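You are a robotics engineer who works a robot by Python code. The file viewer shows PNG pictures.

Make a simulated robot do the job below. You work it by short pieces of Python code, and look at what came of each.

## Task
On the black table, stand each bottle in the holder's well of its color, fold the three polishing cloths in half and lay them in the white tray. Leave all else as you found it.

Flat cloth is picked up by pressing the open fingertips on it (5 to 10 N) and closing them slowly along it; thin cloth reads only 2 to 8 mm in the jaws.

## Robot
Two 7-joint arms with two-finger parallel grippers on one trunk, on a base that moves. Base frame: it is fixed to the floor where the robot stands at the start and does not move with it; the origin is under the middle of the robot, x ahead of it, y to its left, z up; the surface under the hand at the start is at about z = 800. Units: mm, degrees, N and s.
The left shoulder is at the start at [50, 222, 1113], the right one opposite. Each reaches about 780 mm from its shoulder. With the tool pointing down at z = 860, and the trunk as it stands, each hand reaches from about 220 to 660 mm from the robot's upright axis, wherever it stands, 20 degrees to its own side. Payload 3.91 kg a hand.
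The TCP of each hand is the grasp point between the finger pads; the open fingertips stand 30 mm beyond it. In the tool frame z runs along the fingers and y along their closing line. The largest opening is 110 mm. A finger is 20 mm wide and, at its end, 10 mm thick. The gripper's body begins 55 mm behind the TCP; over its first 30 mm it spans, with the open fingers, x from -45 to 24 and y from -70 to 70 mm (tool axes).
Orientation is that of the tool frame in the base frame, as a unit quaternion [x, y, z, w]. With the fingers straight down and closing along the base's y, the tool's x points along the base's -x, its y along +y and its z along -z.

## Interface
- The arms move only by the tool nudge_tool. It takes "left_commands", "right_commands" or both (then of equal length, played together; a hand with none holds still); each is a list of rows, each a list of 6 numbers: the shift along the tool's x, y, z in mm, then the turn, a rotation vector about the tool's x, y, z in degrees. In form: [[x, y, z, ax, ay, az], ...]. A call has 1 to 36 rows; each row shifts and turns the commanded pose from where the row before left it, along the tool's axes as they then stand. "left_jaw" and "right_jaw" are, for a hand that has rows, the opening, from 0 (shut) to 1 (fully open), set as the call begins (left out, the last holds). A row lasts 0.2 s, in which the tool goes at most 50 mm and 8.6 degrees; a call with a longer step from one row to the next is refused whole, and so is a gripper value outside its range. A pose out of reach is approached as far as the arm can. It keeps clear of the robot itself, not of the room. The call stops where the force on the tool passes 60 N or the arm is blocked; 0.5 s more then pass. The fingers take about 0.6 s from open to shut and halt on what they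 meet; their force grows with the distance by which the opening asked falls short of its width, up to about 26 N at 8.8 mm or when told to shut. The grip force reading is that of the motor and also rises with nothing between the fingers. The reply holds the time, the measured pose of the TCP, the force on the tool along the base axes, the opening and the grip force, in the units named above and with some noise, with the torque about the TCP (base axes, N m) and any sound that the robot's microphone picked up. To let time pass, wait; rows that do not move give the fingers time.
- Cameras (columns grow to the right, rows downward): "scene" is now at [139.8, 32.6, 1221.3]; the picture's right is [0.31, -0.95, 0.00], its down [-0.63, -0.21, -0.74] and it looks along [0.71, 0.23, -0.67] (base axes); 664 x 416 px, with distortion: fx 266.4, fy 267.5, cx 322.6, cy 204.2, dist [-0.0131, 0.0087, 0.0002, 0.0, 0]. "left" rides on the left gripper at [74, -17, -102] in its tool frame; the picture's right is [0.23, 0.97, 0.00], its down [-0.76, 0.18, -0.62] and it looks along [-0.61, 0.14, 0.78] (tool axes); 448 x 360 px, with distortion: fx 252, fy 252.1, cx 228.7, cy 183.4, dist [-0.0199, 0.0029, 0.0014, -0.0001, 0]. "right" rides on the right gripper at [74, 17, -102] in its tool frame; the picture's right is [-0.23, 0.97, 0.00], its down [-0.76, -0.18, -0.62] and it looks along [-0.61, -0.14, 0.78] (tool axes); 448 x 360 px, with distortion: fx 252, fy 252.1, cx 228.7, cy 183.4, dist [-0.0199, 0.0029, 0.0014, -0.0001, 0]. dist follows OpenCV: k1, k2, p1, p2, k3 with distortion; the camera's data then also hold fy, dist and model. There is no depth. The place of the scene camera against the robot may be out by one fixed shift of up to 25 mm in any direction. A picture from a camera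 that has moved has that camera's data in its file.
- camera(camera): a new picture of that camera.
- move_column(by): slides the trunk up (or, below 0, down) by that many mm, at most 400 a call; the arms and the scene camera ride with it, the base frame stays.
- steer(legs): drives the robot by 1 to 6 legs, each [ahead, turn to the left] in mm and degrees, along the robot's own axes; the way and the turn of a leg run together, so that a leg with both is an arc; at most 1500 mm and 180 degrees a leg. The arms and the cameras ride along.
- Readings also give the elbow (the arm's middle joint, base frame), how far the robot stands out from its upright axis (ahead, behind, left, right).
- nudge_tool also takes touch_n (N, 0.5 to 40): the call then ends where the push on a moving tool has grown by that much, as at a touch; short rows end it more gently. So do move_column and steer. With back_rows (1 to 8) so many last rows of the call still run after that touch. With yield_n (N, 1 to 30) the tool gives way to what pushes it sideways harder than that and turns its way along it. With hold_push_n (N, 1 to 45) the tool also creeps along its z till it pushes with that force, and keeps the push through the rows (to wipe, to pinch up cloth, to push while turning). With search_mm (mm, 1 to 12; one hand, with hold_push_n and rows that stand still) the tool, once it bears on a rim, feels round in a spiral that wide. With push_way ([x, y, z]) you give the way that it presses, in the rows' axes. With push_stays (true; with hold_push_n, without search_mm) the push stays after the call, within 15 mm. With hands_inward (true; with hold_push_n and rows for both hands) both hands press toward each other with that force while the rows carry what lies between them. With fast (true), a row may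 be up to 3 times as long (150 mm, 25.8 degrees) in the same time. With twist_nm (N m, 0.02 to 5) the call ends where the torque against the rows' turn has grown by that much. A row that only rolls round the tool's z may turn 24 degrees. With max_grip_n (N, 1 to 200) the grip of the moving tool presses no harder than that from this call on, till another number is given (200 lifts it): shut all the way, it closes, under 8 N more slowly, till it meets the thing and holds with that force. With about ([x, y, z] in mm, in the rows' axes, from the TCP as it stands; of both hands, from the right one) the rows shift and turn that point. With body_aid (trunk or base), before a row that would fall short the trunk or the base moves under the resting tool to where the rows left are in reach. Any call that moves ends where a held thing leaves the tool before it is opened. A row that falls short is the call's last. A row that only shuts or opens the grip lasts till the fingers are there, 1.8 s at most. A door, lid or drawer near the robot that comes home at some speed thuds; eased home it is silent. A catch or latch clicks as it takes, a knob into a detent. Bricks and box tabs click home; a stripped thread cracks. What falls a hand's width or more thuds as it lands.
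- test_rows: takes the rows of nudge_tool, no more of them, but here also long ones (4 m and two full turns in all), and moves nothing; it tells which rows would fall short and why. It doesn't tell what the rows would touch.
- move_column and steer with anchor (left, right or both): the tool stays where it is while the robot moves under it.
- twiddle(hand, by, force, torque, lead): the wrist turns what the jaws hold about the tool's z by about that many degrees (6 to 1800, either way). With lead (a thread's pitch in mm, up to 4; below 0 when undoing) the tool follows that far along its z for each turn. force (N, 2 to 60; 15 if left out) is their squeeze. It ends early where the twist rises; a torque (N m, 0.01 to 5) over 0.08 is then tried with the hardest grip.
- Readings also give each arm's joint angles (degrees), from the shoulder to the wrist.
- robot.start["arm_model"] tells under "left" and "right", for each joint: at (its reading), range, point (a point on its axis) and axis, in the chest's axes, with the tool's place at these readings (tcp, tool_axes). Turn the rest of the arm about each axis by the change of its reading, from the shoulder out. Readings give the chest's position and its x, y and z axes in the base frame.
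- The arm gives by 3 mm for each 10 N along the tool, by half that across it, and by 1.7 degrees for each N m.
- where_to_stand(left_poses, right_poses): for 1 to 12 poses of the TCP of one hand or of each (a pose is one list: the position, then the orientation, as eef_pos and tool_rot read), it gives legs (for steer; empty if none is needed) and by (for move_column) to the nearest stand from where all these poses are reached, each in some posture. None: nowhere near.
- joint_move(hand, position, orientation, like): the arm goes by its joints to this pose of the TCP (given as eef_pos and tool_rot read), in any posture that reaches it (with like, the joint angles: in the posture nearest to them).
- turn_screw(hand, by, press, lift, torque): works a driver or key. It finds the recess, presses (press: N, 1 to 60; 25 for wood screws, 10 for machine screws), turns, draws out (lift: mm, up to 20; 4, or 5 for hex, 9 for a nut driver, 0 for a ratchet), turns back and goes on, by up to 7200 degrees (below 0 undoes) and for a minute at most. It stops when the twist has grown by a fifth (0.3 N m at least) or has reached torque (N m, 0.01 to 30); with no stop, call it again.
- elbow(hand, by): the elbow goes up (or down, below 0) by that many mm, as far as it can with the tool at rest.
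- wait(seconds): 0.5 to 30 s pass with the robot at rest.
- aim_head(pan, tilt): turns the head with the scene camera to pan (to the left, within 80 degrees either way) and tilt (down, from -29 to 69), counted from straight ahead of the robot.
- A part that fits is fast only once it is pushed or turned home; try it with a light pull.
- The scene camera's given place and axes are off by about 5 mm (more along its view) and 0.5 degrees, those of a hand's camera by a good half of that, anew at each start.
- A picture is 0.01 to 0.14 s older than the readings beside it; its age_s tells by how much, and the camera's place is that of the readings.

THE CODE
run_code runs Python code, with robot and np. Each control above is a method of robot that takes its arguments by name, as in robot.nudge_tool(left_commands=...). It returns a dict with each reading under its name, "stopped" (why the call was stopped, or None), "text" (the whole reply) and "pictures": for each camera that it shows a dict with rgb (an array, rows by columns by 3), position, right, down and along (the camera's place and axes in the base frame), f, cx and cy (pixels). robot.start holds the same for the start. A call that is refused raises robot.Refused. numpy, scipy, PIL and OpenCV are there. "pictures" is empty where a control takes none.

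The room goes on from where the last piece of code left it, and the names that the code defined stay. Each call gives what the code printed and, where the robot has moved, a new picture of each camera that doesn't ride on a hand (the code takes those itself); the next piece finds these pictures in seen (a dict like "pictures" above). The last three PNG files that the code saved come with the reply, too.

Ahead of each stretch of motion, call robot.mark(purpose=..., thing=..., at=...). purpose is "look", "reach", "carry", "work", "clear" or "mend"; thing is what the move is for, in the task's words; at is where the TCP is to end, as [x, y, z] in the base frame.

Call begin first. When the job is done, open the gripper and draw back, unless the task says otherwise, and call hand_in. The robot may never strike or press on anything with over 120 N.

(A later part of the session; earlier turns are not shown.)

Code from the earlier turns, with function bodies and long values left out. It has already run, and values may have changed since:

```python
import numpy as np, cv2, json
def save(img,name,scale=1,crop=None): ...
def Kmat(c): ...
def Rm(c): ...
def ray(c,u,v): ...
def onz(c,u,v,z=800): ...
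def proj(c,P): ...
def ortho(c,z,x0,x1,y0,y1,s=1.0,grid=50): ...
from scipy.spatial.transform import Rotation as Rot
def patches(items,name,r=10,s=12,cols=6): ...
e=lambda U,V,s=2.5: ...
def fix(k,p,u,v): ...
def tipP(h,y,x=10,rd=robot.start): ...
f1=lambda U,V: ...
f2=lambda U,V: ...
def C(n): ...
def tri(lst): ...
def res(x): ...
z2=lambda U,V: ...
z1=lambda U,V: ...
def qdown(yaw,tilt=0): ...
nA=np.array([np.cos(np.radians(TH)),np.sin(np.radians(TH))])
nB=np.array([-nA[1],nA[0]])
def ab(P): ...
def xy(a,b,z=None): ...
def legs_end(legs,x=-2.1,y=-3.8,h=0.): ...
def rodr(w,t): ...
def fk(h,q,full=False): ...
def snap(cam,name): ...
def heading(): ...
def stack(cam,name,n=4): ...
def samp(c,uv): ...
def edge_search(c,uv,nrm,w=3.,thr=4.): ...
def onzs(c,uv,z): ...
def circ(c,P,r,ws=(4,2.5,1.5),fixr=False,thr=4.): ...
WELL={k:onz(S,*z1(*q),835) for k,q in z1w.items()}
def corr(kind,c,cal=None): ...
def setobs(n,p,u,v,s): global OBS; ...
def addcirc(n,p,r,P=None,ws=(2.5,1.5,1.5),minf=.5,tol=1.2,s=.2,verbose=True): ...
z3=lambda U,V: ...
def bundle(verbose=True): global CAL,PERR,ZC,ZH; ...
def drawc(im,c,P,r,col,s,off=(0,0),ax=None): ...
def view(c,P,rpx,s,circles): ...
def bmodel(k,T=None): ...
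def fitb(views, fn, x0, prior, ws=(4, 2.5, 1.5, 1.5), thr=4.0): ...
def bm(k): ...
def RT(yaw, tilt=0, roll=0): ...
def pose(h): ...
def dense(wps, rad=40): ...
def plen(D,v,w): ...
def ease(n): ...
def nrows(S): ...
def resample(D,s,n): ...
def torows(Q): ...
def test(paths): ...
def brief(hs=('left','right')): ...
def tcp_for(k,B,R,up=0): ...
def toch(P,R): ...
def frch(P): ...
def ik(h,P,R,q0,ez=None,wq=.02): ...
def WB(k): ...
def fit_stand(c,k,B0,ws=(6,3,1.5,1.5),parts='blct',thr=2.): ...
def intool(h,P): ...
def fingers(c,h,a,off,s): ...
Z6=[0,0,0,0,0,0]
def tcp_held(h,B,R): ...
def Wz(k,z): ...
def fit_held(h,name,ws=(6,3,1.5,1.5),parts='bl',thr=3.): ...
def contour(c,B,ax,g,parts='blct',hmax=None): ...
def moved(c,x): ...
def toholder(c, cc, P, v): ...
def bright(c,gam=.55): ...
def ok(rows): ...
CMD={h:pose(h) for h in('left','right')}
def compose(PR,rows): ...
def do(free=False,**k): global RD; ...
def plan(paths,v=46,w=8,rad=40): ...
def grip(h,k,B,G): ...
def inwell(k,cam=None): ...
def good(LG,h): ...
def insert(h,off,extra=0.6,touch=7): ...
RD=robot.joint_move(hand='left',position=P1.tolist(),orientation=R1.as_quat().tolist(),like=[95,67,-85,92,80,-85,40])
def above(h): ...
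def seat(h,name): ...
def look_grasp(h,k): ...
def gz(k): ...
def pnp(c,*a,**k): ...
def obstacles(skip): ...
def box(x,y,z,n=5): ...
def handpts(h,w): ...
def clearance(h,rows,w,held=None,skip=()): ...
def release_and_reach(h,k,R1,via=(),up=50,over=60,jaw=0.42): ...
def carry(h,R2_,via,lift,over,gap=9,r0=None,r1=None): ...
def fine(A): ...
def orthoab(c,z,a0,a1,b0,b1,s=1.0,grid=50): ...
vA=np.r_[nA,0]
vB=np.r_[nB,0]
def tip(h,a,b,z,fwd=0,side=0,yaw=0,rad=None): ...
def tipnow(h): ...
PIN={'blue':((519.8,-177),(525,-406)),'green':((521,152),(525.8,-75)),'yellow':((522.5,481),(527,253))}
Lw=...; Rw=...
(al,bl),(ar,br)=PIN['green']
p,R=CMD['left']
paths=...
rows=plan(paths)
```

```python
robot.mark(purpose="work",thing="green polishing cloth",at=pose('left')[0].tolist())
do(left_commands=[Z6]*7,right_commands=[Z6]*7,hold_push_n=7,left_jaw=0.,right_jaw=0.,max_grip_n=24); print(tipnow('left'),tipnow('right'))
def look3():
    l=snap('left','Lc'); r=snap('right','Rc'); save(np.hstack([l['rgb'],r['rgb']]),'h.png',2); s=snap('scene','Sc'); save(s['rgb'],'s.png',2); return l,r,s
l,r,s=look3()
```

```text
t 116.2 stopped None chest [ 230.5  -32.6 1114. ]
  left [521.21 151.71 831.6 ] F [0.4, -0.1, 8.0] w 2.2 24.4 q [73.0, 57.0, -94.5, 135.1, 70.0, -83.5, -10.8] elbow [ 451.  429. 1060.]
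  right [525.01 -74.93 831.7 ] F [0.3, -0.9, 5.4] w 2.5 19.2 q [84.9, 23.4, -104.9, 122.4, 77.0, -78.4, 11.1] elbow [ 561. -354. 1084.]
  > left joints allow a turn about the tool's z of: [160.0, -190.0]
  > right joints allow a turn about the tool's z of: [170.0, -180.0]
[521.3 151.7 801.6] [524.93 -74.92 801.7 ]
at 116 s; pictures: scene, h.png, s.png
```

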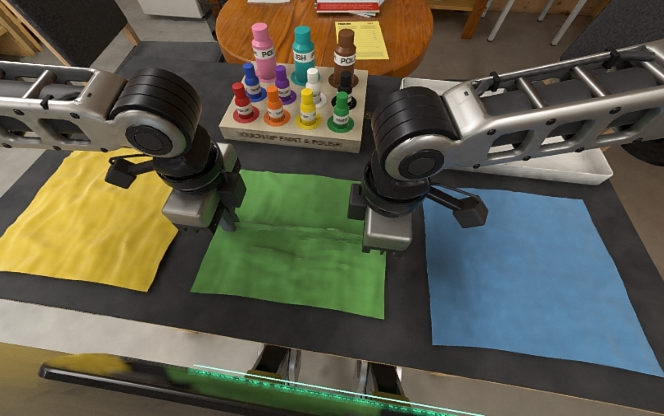

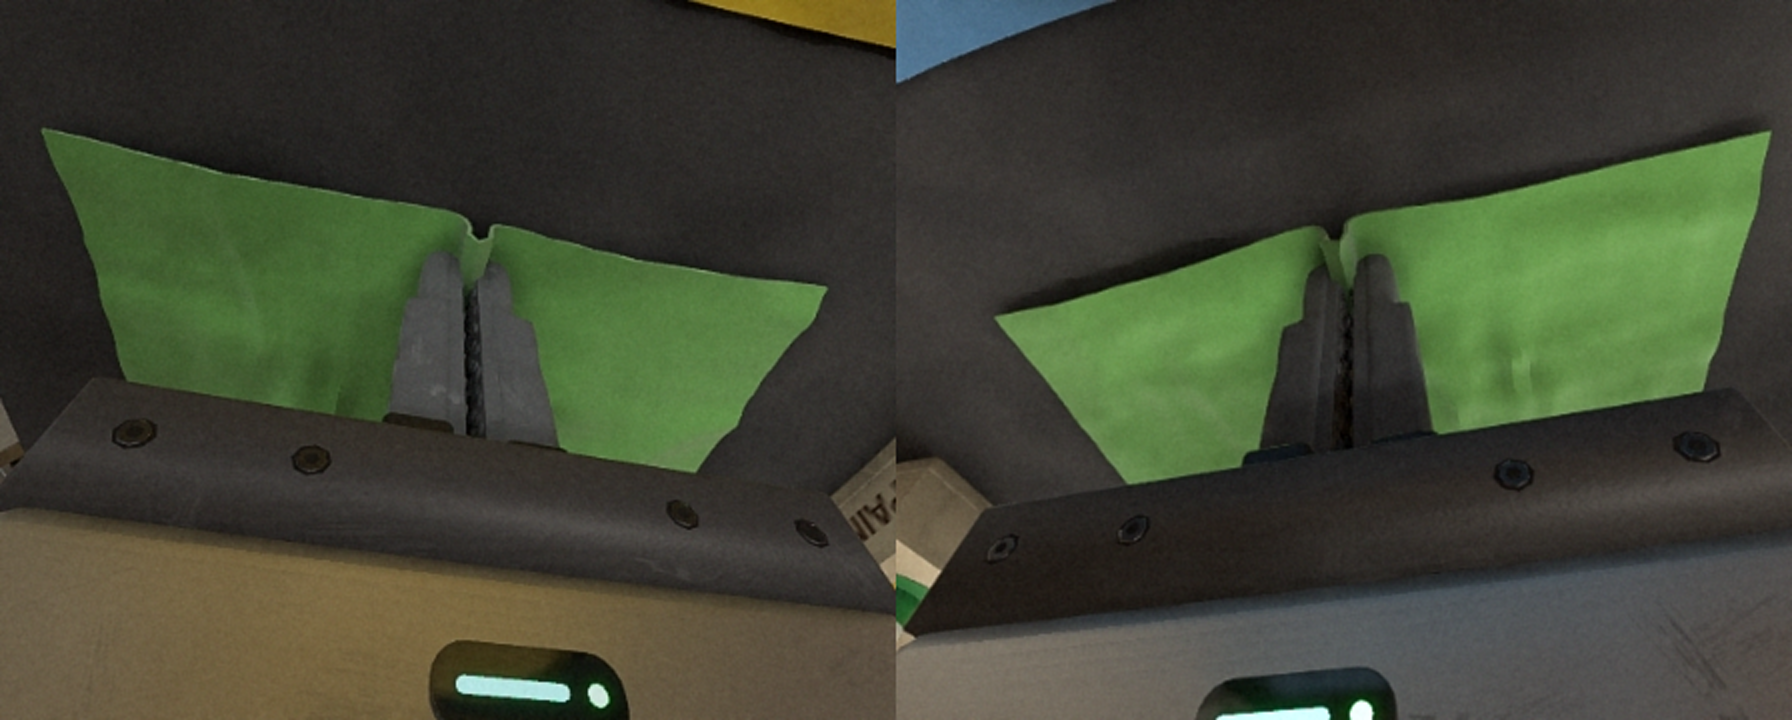

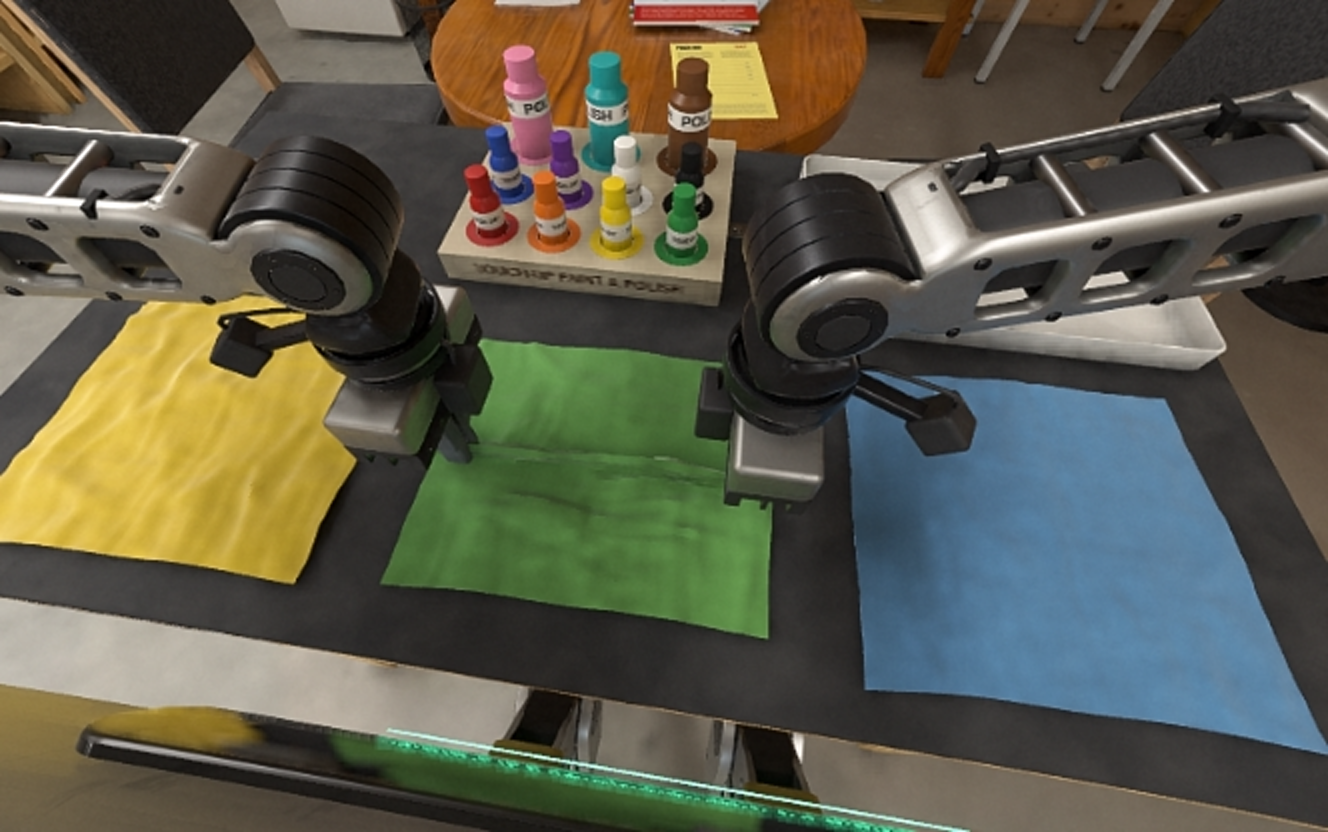

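```python
save(orthoab(s,804,350,720,-200,260,2),'o.png')
def rounded(W,rads):
    W=[np.array(w,float) for w in W]; n=len(W); L=[max(np.linalg.norm((W[i+1]-W[i])[:3]),1e-6) for i in range(n-1)]; rr=[0]+list(rads)+[0]; fa=[0]*n; fb=[0]*n; out=[]
    for i in range(n-1):
        s=min(1,L[i]/max(rr[i]+rr[i+1],1e-9)); fb[i]=rr[i]*s/L[i]; fa[i+1]=rr[i+1]*s/L[i]
    at=lambda i,f:W[i]+f*(W[i+1]-W[i])
    for i in range(n-1):
        out+=[at(i,f) for f in np.linspace(fb[i],1-fa[i+1],20)]
        if i+1<n-1 and rr[i+1]>0:
            p0,p2=at(i,1-fa[i+1]),at(i+1,fb[i+1]); out+=[(1-t)**2*p0+2*t*(1-t)*W[i+1]+t*t*p2 for t in np.linspace(0,1,16)[1:-1]]
    return out
def both(W,rads,off,v=40,w=7):
    # W: (a,b,z of the left fingertips, forward lean, left hand's side lean); the right hand keeps the offset off
    X=rounded(W,rads); D={'left':[tip('left',*x) for x in X],'right':[tip('right',x[0]+off[0],x[1]+off[1],x[2],x[3]) for x in X]}
    s=np.r_[0,np.cumsum(np.maximum(np.diff(plen(D['left'],v,w)),np.diff(plen(D['right'],v,w))))]; n=nrows(s[-1]); rows={}
    for h in D: Q=resample(D[h],s,n); Q[0]=CMD[h]; rows[h+'_commands']=torows(Q)
    return rows,D['left'][-1][0].tolist()
tl,tr=tipnow('left'),tipnow('right'); OFF=(tr-tl)[:2]; print(OFF)
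W0=(tl[0],tl[1],tl[2],0,0); W1=(tl[0]+5,tl[1]-5,945,0,0)
rows,at=both([W0,(tl[0],tl[1],900,0,0),W1],[20],OFF,v=25)
if ok(rows):
    robot.mark(purpose="work",thing="green polishing cloth",at=at); do(free=True,**rows); print(tipnow('left'),tipnow('right')); l,r,s=look3()
```

```text
[   3.63 -226.62]
8 rows: every row is in reach
t 118.3 stopped None chest [ 231.05  -32.13 1113.  ]
  left [526.21 147.04 972.5 ] F [-0.1, 0.0, -0.2] w 2.2 24.1 q [91.7, 55.8, -79.5, 136.3, 99.6, -97.6, -8.7] elbow [ 463.  425. 1122.]
  right [530.47 -79.84 973.1 ] F [1.5, 0.5, 0.7] w 2.5 18.9 q [100.1, 26.3, -88.8, 124.6, 100.6, -89.5, 8.2] elbow [ 553. -368. 1162.]
  > left joints allow a turn about the tool's z of: [160.0, -180.0]
  > right joints allow a turn about the tool's z of: [210.0, -180.0]
   measured-commanded [-0.08  0.34 -2.5 ] [ 0.32  0.05 -0.16]
   measured-commanded [ 0.54  0.08 -1.9 ] [ 0.09 -0.07 -0.16]
[526.05 147.06 942.5 ] [530.51 -79.8  943.1 ]
at 119 s; pictures: scene, o.png, h.png, s.png
```

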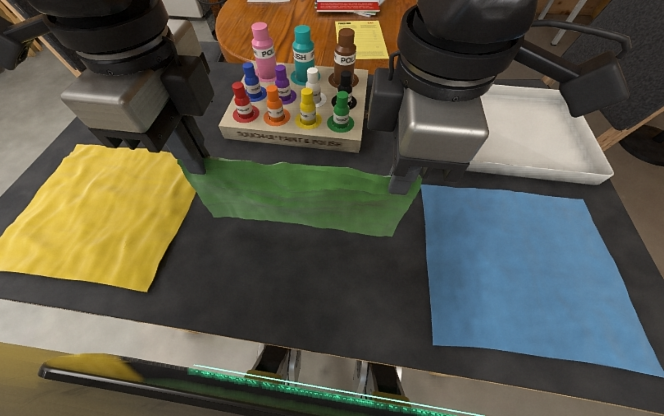

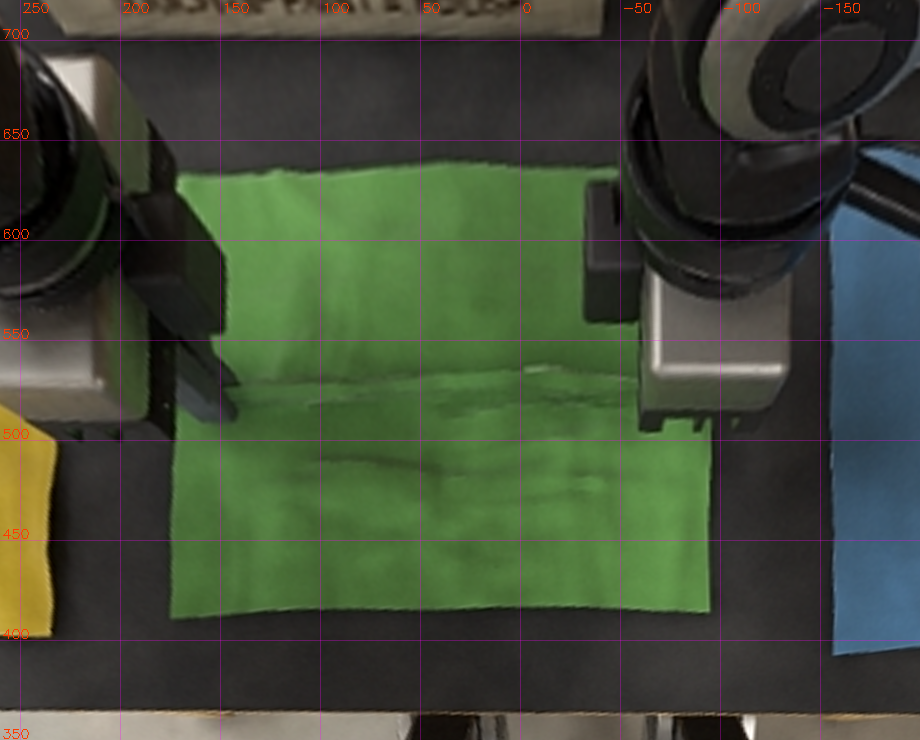

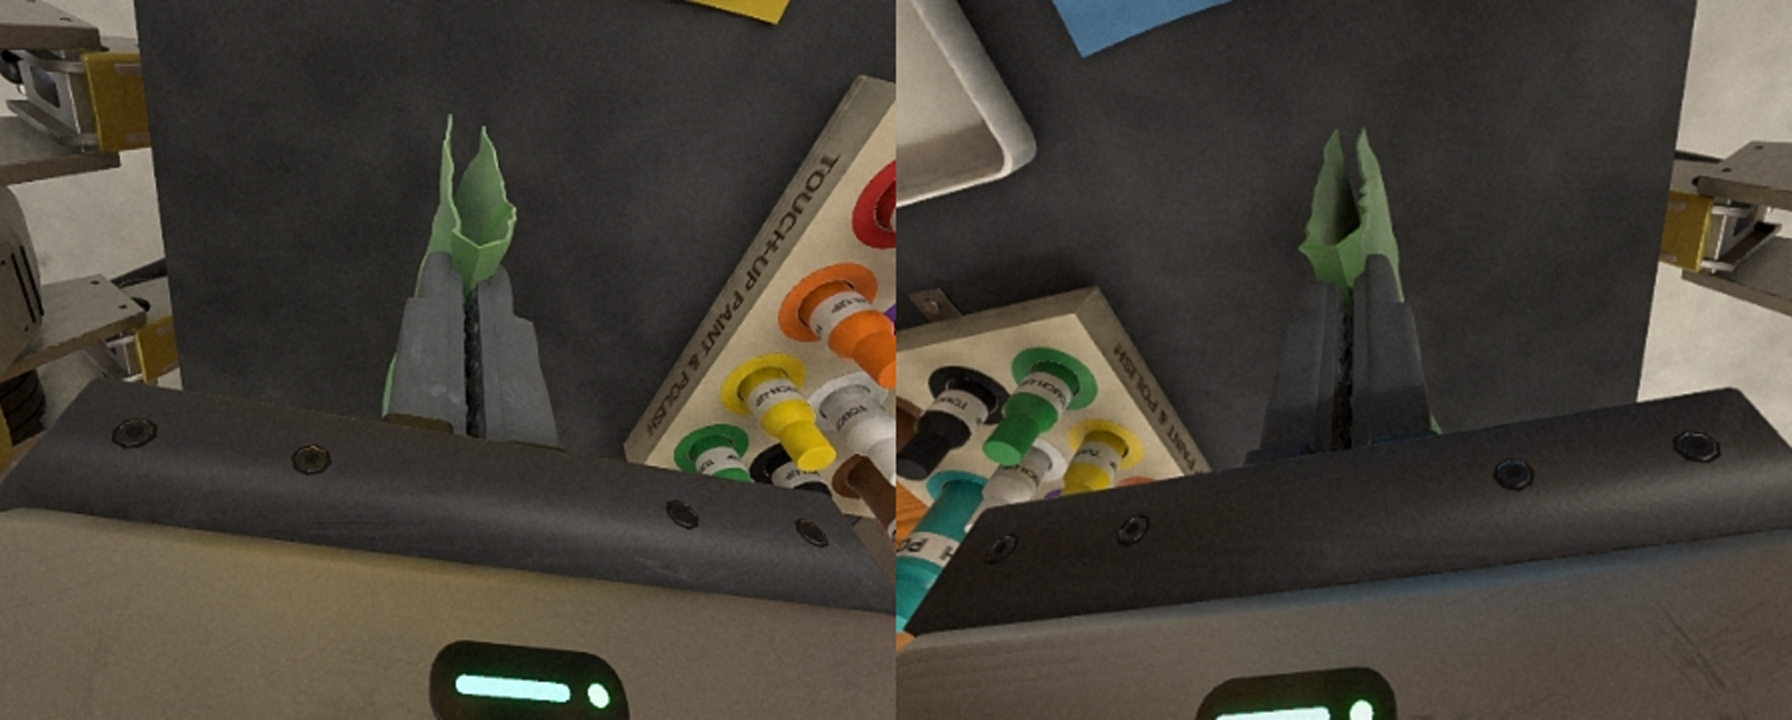

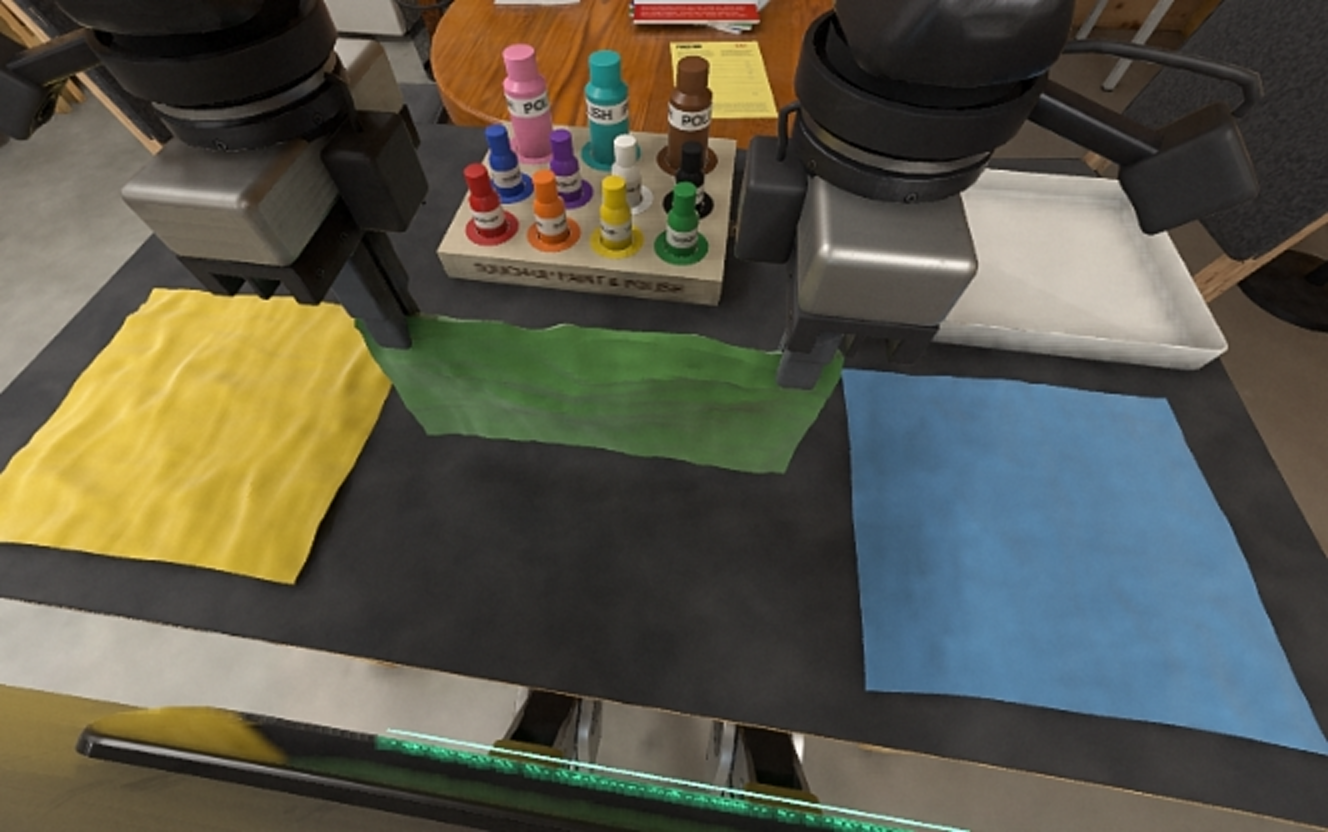

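```python
e2=lambda U,V:e(U,V,2)
print(ab(tri([(s,*e2(427,434)),(l,*e2(450,114))])),ab(tri([(s,*e2(785,472)),(r,*e2(1362-896,127))])))
def cur():
    p,R=CMD['left']; z=ab(R.apply([0,0,1.])); t=ab(p+R.apply([0,0,30]))
    return (t[0],t[1],t[2],np.degrees(np.arctan2(z[0],-z[2])),np.degrees(np.arcsin(z[1])))
BL=-170
rows,at=both([cur(),(600,BL,975,12,0),(850,BL,972,40,-6),(872,BL,940,42,-7)],[130,25],OFF,v=38)
if ok(rows) and clearance('left',rows['left_commands'],3)>15:
    robot.mark(purpose="carry",thing="green polishing cloth",at=at); do(free=True,**rows); print(tipnow('left'),tipnow('right')); l,r,s=look3()
```

```text
[516.11 168.78 832.1 ] [523.68 -98.81 830.81]
17 rows: every row is in reach
clearance {}
t 123.1 stopped None chest [ 231.02  -32.23 1112.8 ]
  left [ 853.75 -164.93  959.8 ] F [2.5, 0.4, -1.2] w 2.2 24.2 q [91.8, -15.1, -97.3, 44.5, 60.9, -60.3, -22.1] elbow [ 563.   94. 1119.]
  right [ 855.68 -396.23  961.5 ] F [-0.1, 0.4, -1.6] w 2.2 18.8 q [89.1, 57.8, -90.6, 81.8, 69.0, -51.0, -58.2] elbow [ 458. -495. 1110.]
  > left joints allow a turn about the tool's z of: [150.0, -210.0]
  > right joints allow a turn about the tool's z of: [240.0, -110.0]
   measured-commanded [ 1.68  1.43 -2.33] [ 0.08  0.16 -0.39]
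   measured-commanded [ 0.12  0.39 -0.8 ] [ 0.07  0.16 -0.07]
[ 873.65 -168.5   937.64] [ 875.78 -396.31  939.23]
at 123 s; pictures: scene, h.png, s.png
```

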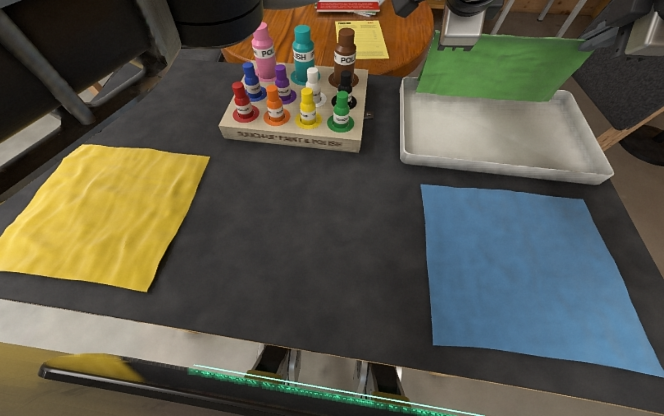

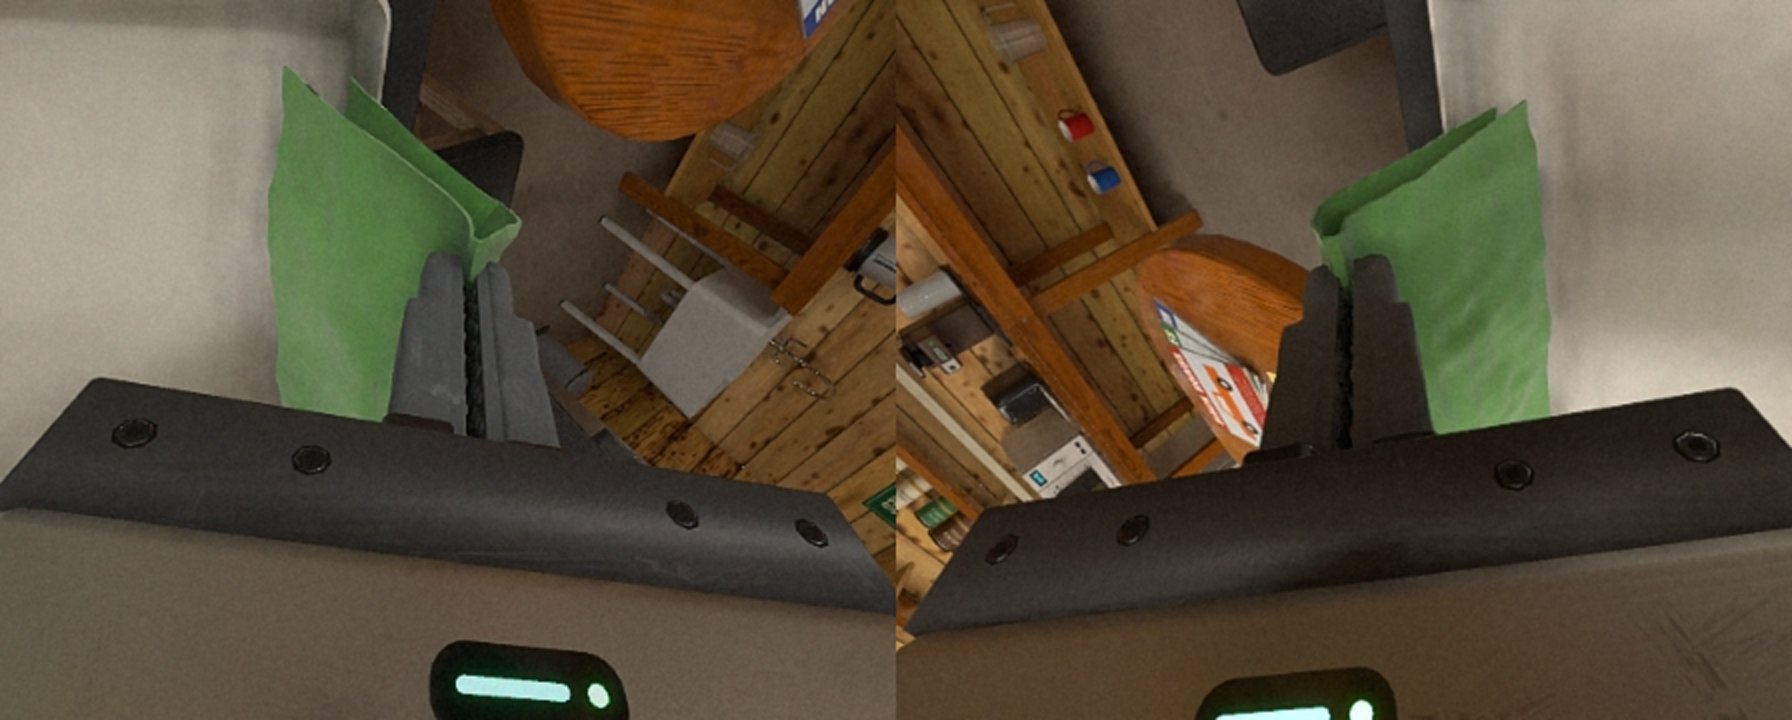

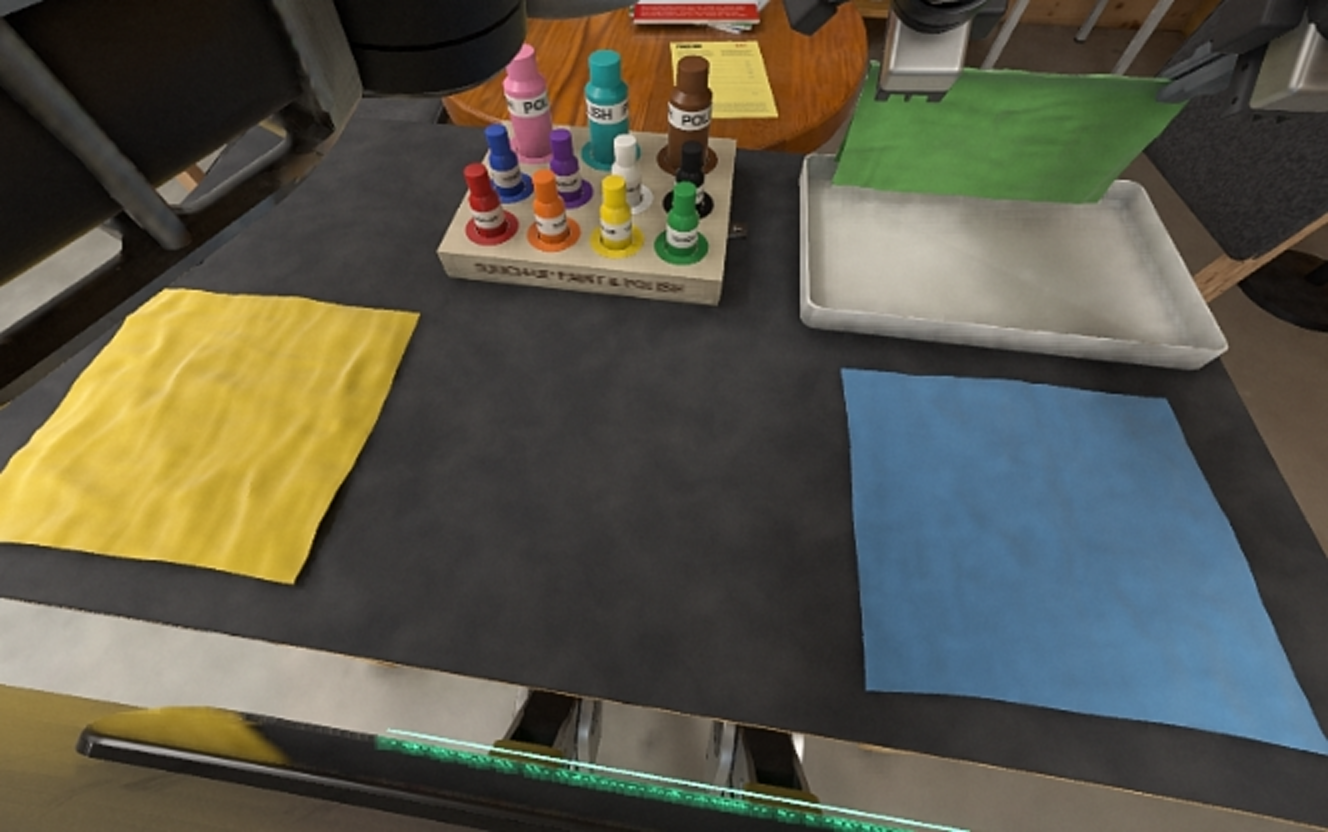

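```python
P1=tri([(s,*e2(833,182)),(l,*e2(284,66))]); P2=tri([(s,*e2(1101,202)),(r,*e2(1526-896,100))]); print(ab(P1),ab(P2))
def onb(c,u,v,b):
    d=ray(c,u,v); p=np.array(c['position']); return ab(p+d*(b-p@vB)/(d@vB))
print(onb(l,*e2(352,77),ab(P1)[1]),onb(r,*e2(1496-896,107),ab(P2)[1]))
print([onb(l,*e2(*q),-148) for q in[(520,222),(470,238),(465,208),(400,160),(430,145)]])
```

```text
[ 874.35 -148.46  826.26] [ 876.26 -417.76  830.05]
[ 896.57 -148.46  837.82] [ 884.66 -417.76  839.55]
[array([ 886.13, -148.  ,  942.86]), array([ 865.53, -148.  ,  944.05]), array([ 874.59, -148.  ,  931.61]), array([ 872.93, -148.  ,  902.58]), array([ 890.11, -148.  ,  895.73])]
at 123 s; pictures: none, as the robot has not moved
```

```python
c0=cur(); print(c0)
rows,at=both([c0,(867,BL,913,42,-6),(835,BL,884,42,-4),(790,BL,848,42,-1),(756,BL,824,42,0)],[12,20,20],OFF,v=15)
if ok(rows):
    robot.mark(purpose="carry",thing="green polishing cloth",at=at); do(free=True,**rows); print(tipnow('left'),tipnow('right')); l,r,s=look3()
```

```text
(np.float64(872.8212120717739), np.float64(-169.25499759551053), np.float64(938.8173315758384), np.float64(41.95949405682813), np.float64(-6.921388363606952))
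13 rows: every row is in reach
t 126.5 stopped None chest [ 231.02  -32.23 1112.7 ]
  left [ 736.79 -168.43  845.7 ] F [4.9, 1.2, -0.3] w 2.2 23.9 q [84.6, -14.0, -109.5, 69.9, 46.9, -72.7, 9.1] elbow [ 563.  101. 1079.]
  right [ 739.1  -396.62  846.2 ] F [1.4, 1.6, -1.3] w 2.2 18.6 q [74.3, 74.2, -96.0, 107.0, 43.1, -40.6, -33.6] elbow [ 378. -535. 1084.]
  > left joints allow a turn about the tool's z of: [190.0, -200.0]
  > right joints allow a turn about the tool's z of: [220.0, -160.0]
   measured-commanded [ 0.87  1.57 -0.6 ] [-0.11  0.2  -0.11]
   measured-commanded [-0.45 -0.   -0.09] [ 0.08  0.16 -0.07]
[ 756.91 -168.32  823.44] [ 759.2  -396.7   823.93]
at 126 s; pictures: scene, h.png, s.png
```

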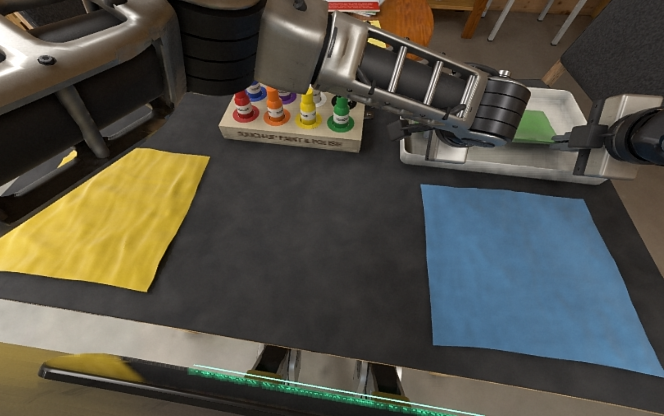

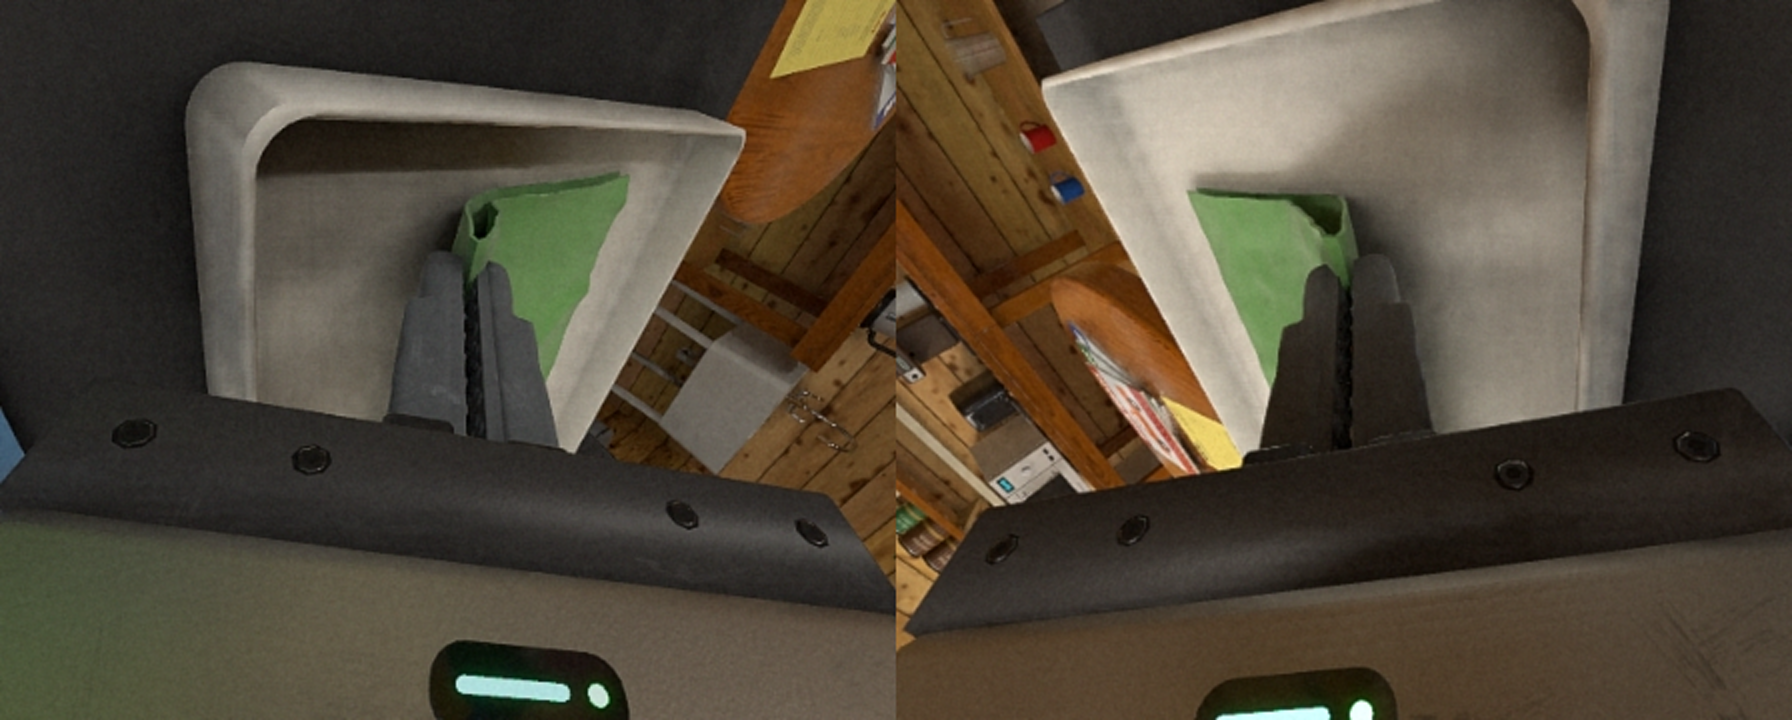

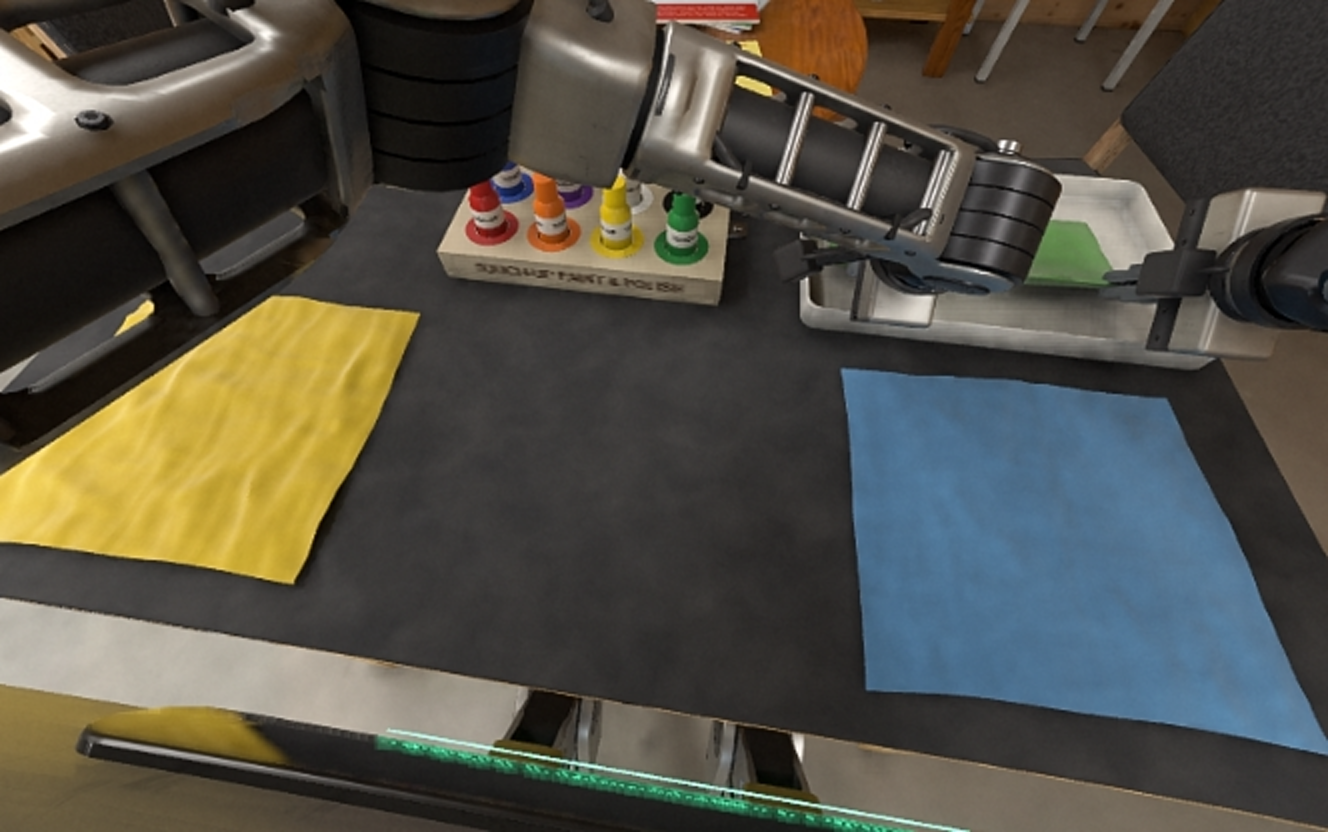

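```python
def sideview(c,b,a0,a1,z0,z1,s=5,grid=10):
    As=np.arange(a0,a1,1/s); Zs=np.arange(z1,z0,-1/s); Am,Zm=np.meshgrid(As,Zs)
    P=np.c_[np.outer(Am.ravel(),nA)+b*nB,Zm.ravel()]; uv=proj(c,P).astype(np.float32)
    im=cv2.remap(np.ascontiguousarray(c['rgb']),uv[:,0].reshape(Am.shape),uv[:,1].reshape(Am.shape),cv2.INTER_CUBIC)
    for x in np.arange(a0,a1,20): cv2.putText(im,str(int(x)),(int((x-a0)*s),12),0,.45,(255,0,0),1); im[:, int((x-a0)*s)]=im[:, int((x-a0)*s)]//2+np.array([100,0,100],np.uint8)
    for z in np.arange(z0+10,z1,10): cv2.putText(im,str(int(z)),(0,int((z1-z)*s)),0,.45,(255,0,0),1); im[int((z1-z)*s)]=im[int((z1-z)*s)]//2+np.array([100,0,100],np.uint8)
    return im
save(np.vstack([sideview(l,-147,700,900,780,860),sideview(r,-418,700,900,780,860)]),'p.png')
```

```text
at 126 s; pictures: p.png
```

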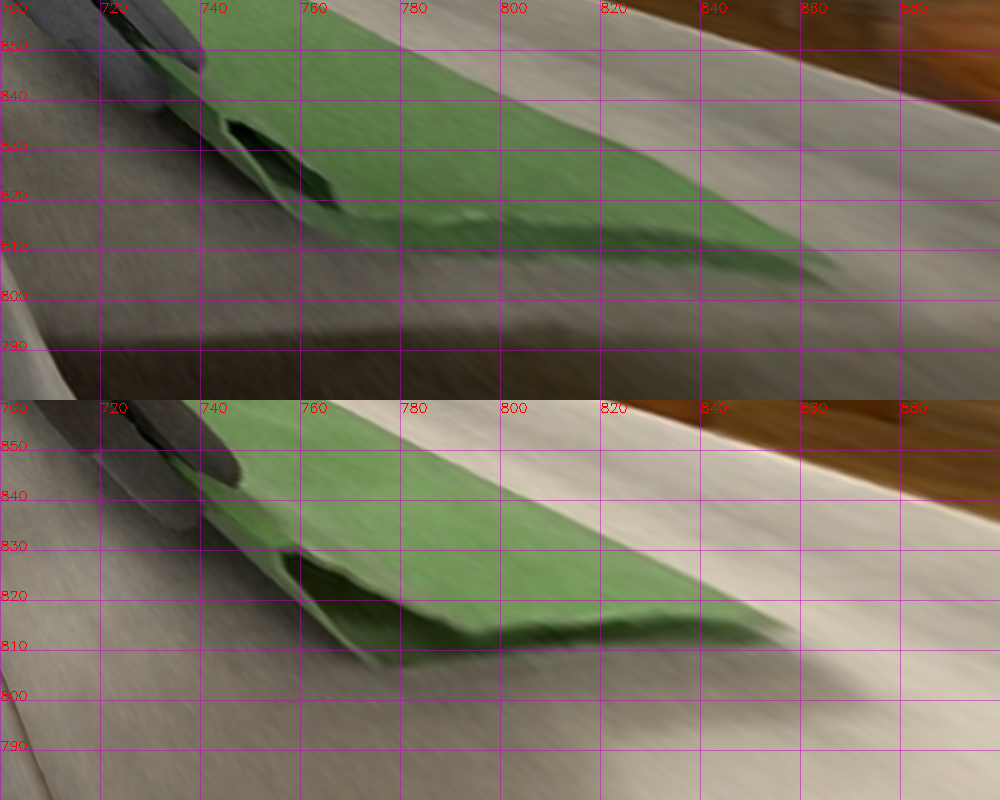

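```python
def let_go(col):
    robot.mark(purpose="clear",thing=col+" polishing cloth",at=(CMD['left'][0]+CMD['left'][1].apply([0,0,-50])).tolist())
    rr=[Z6,[0,0,-10,0,0,0],[0,0,-18,0,0,0],[0,0,-22,0,0,0]]
    do(left_commands=rr,right_commands=rr,left_jaw=0.18,right_jaw=0.18)
let_go('green'); l,r,s=look3()
save(np.vstack([sideview(l,-147,700,900,780,860),sideview(r,-418,700,900,780,860)]),'p.png')
```

```text
t 128.6 stopped None chest [ 231.    -32.33 1112.6 ]
  left [ 702.68 -169.41  882.8 ] F [3.8, 2.6, -1.3] w 20.2 0.1 q [88.7, -12.4, -105.9, 80.2, 48.6, -80.2, 12.5] elbow [ 567.  108. 1101.]
  right [ 705.87 -396.71  883.  ] F [1.2, 0.4, -0.6] w 19.4 0.0 q [76.9, 81.7, -93.8, 116.8, 46.4, -45.4, -35.8] elbow [ 343. -546. 1097.]
  > left joints allow a turn about the tool's z of: [190.0, -200.0]
  > right joints allow a turn about the tool's z of: [210.0, -140.0]
   measured-commanded [-0.18 -0.11 -0.32] [-0.06  0.1  -0.05]
   measured-commanded [ 0.03 -0.16 -0.38] [ 0.04  0.08 -0.04]
at 129 s; pictures: scene, h.png, s.png, p.png
```

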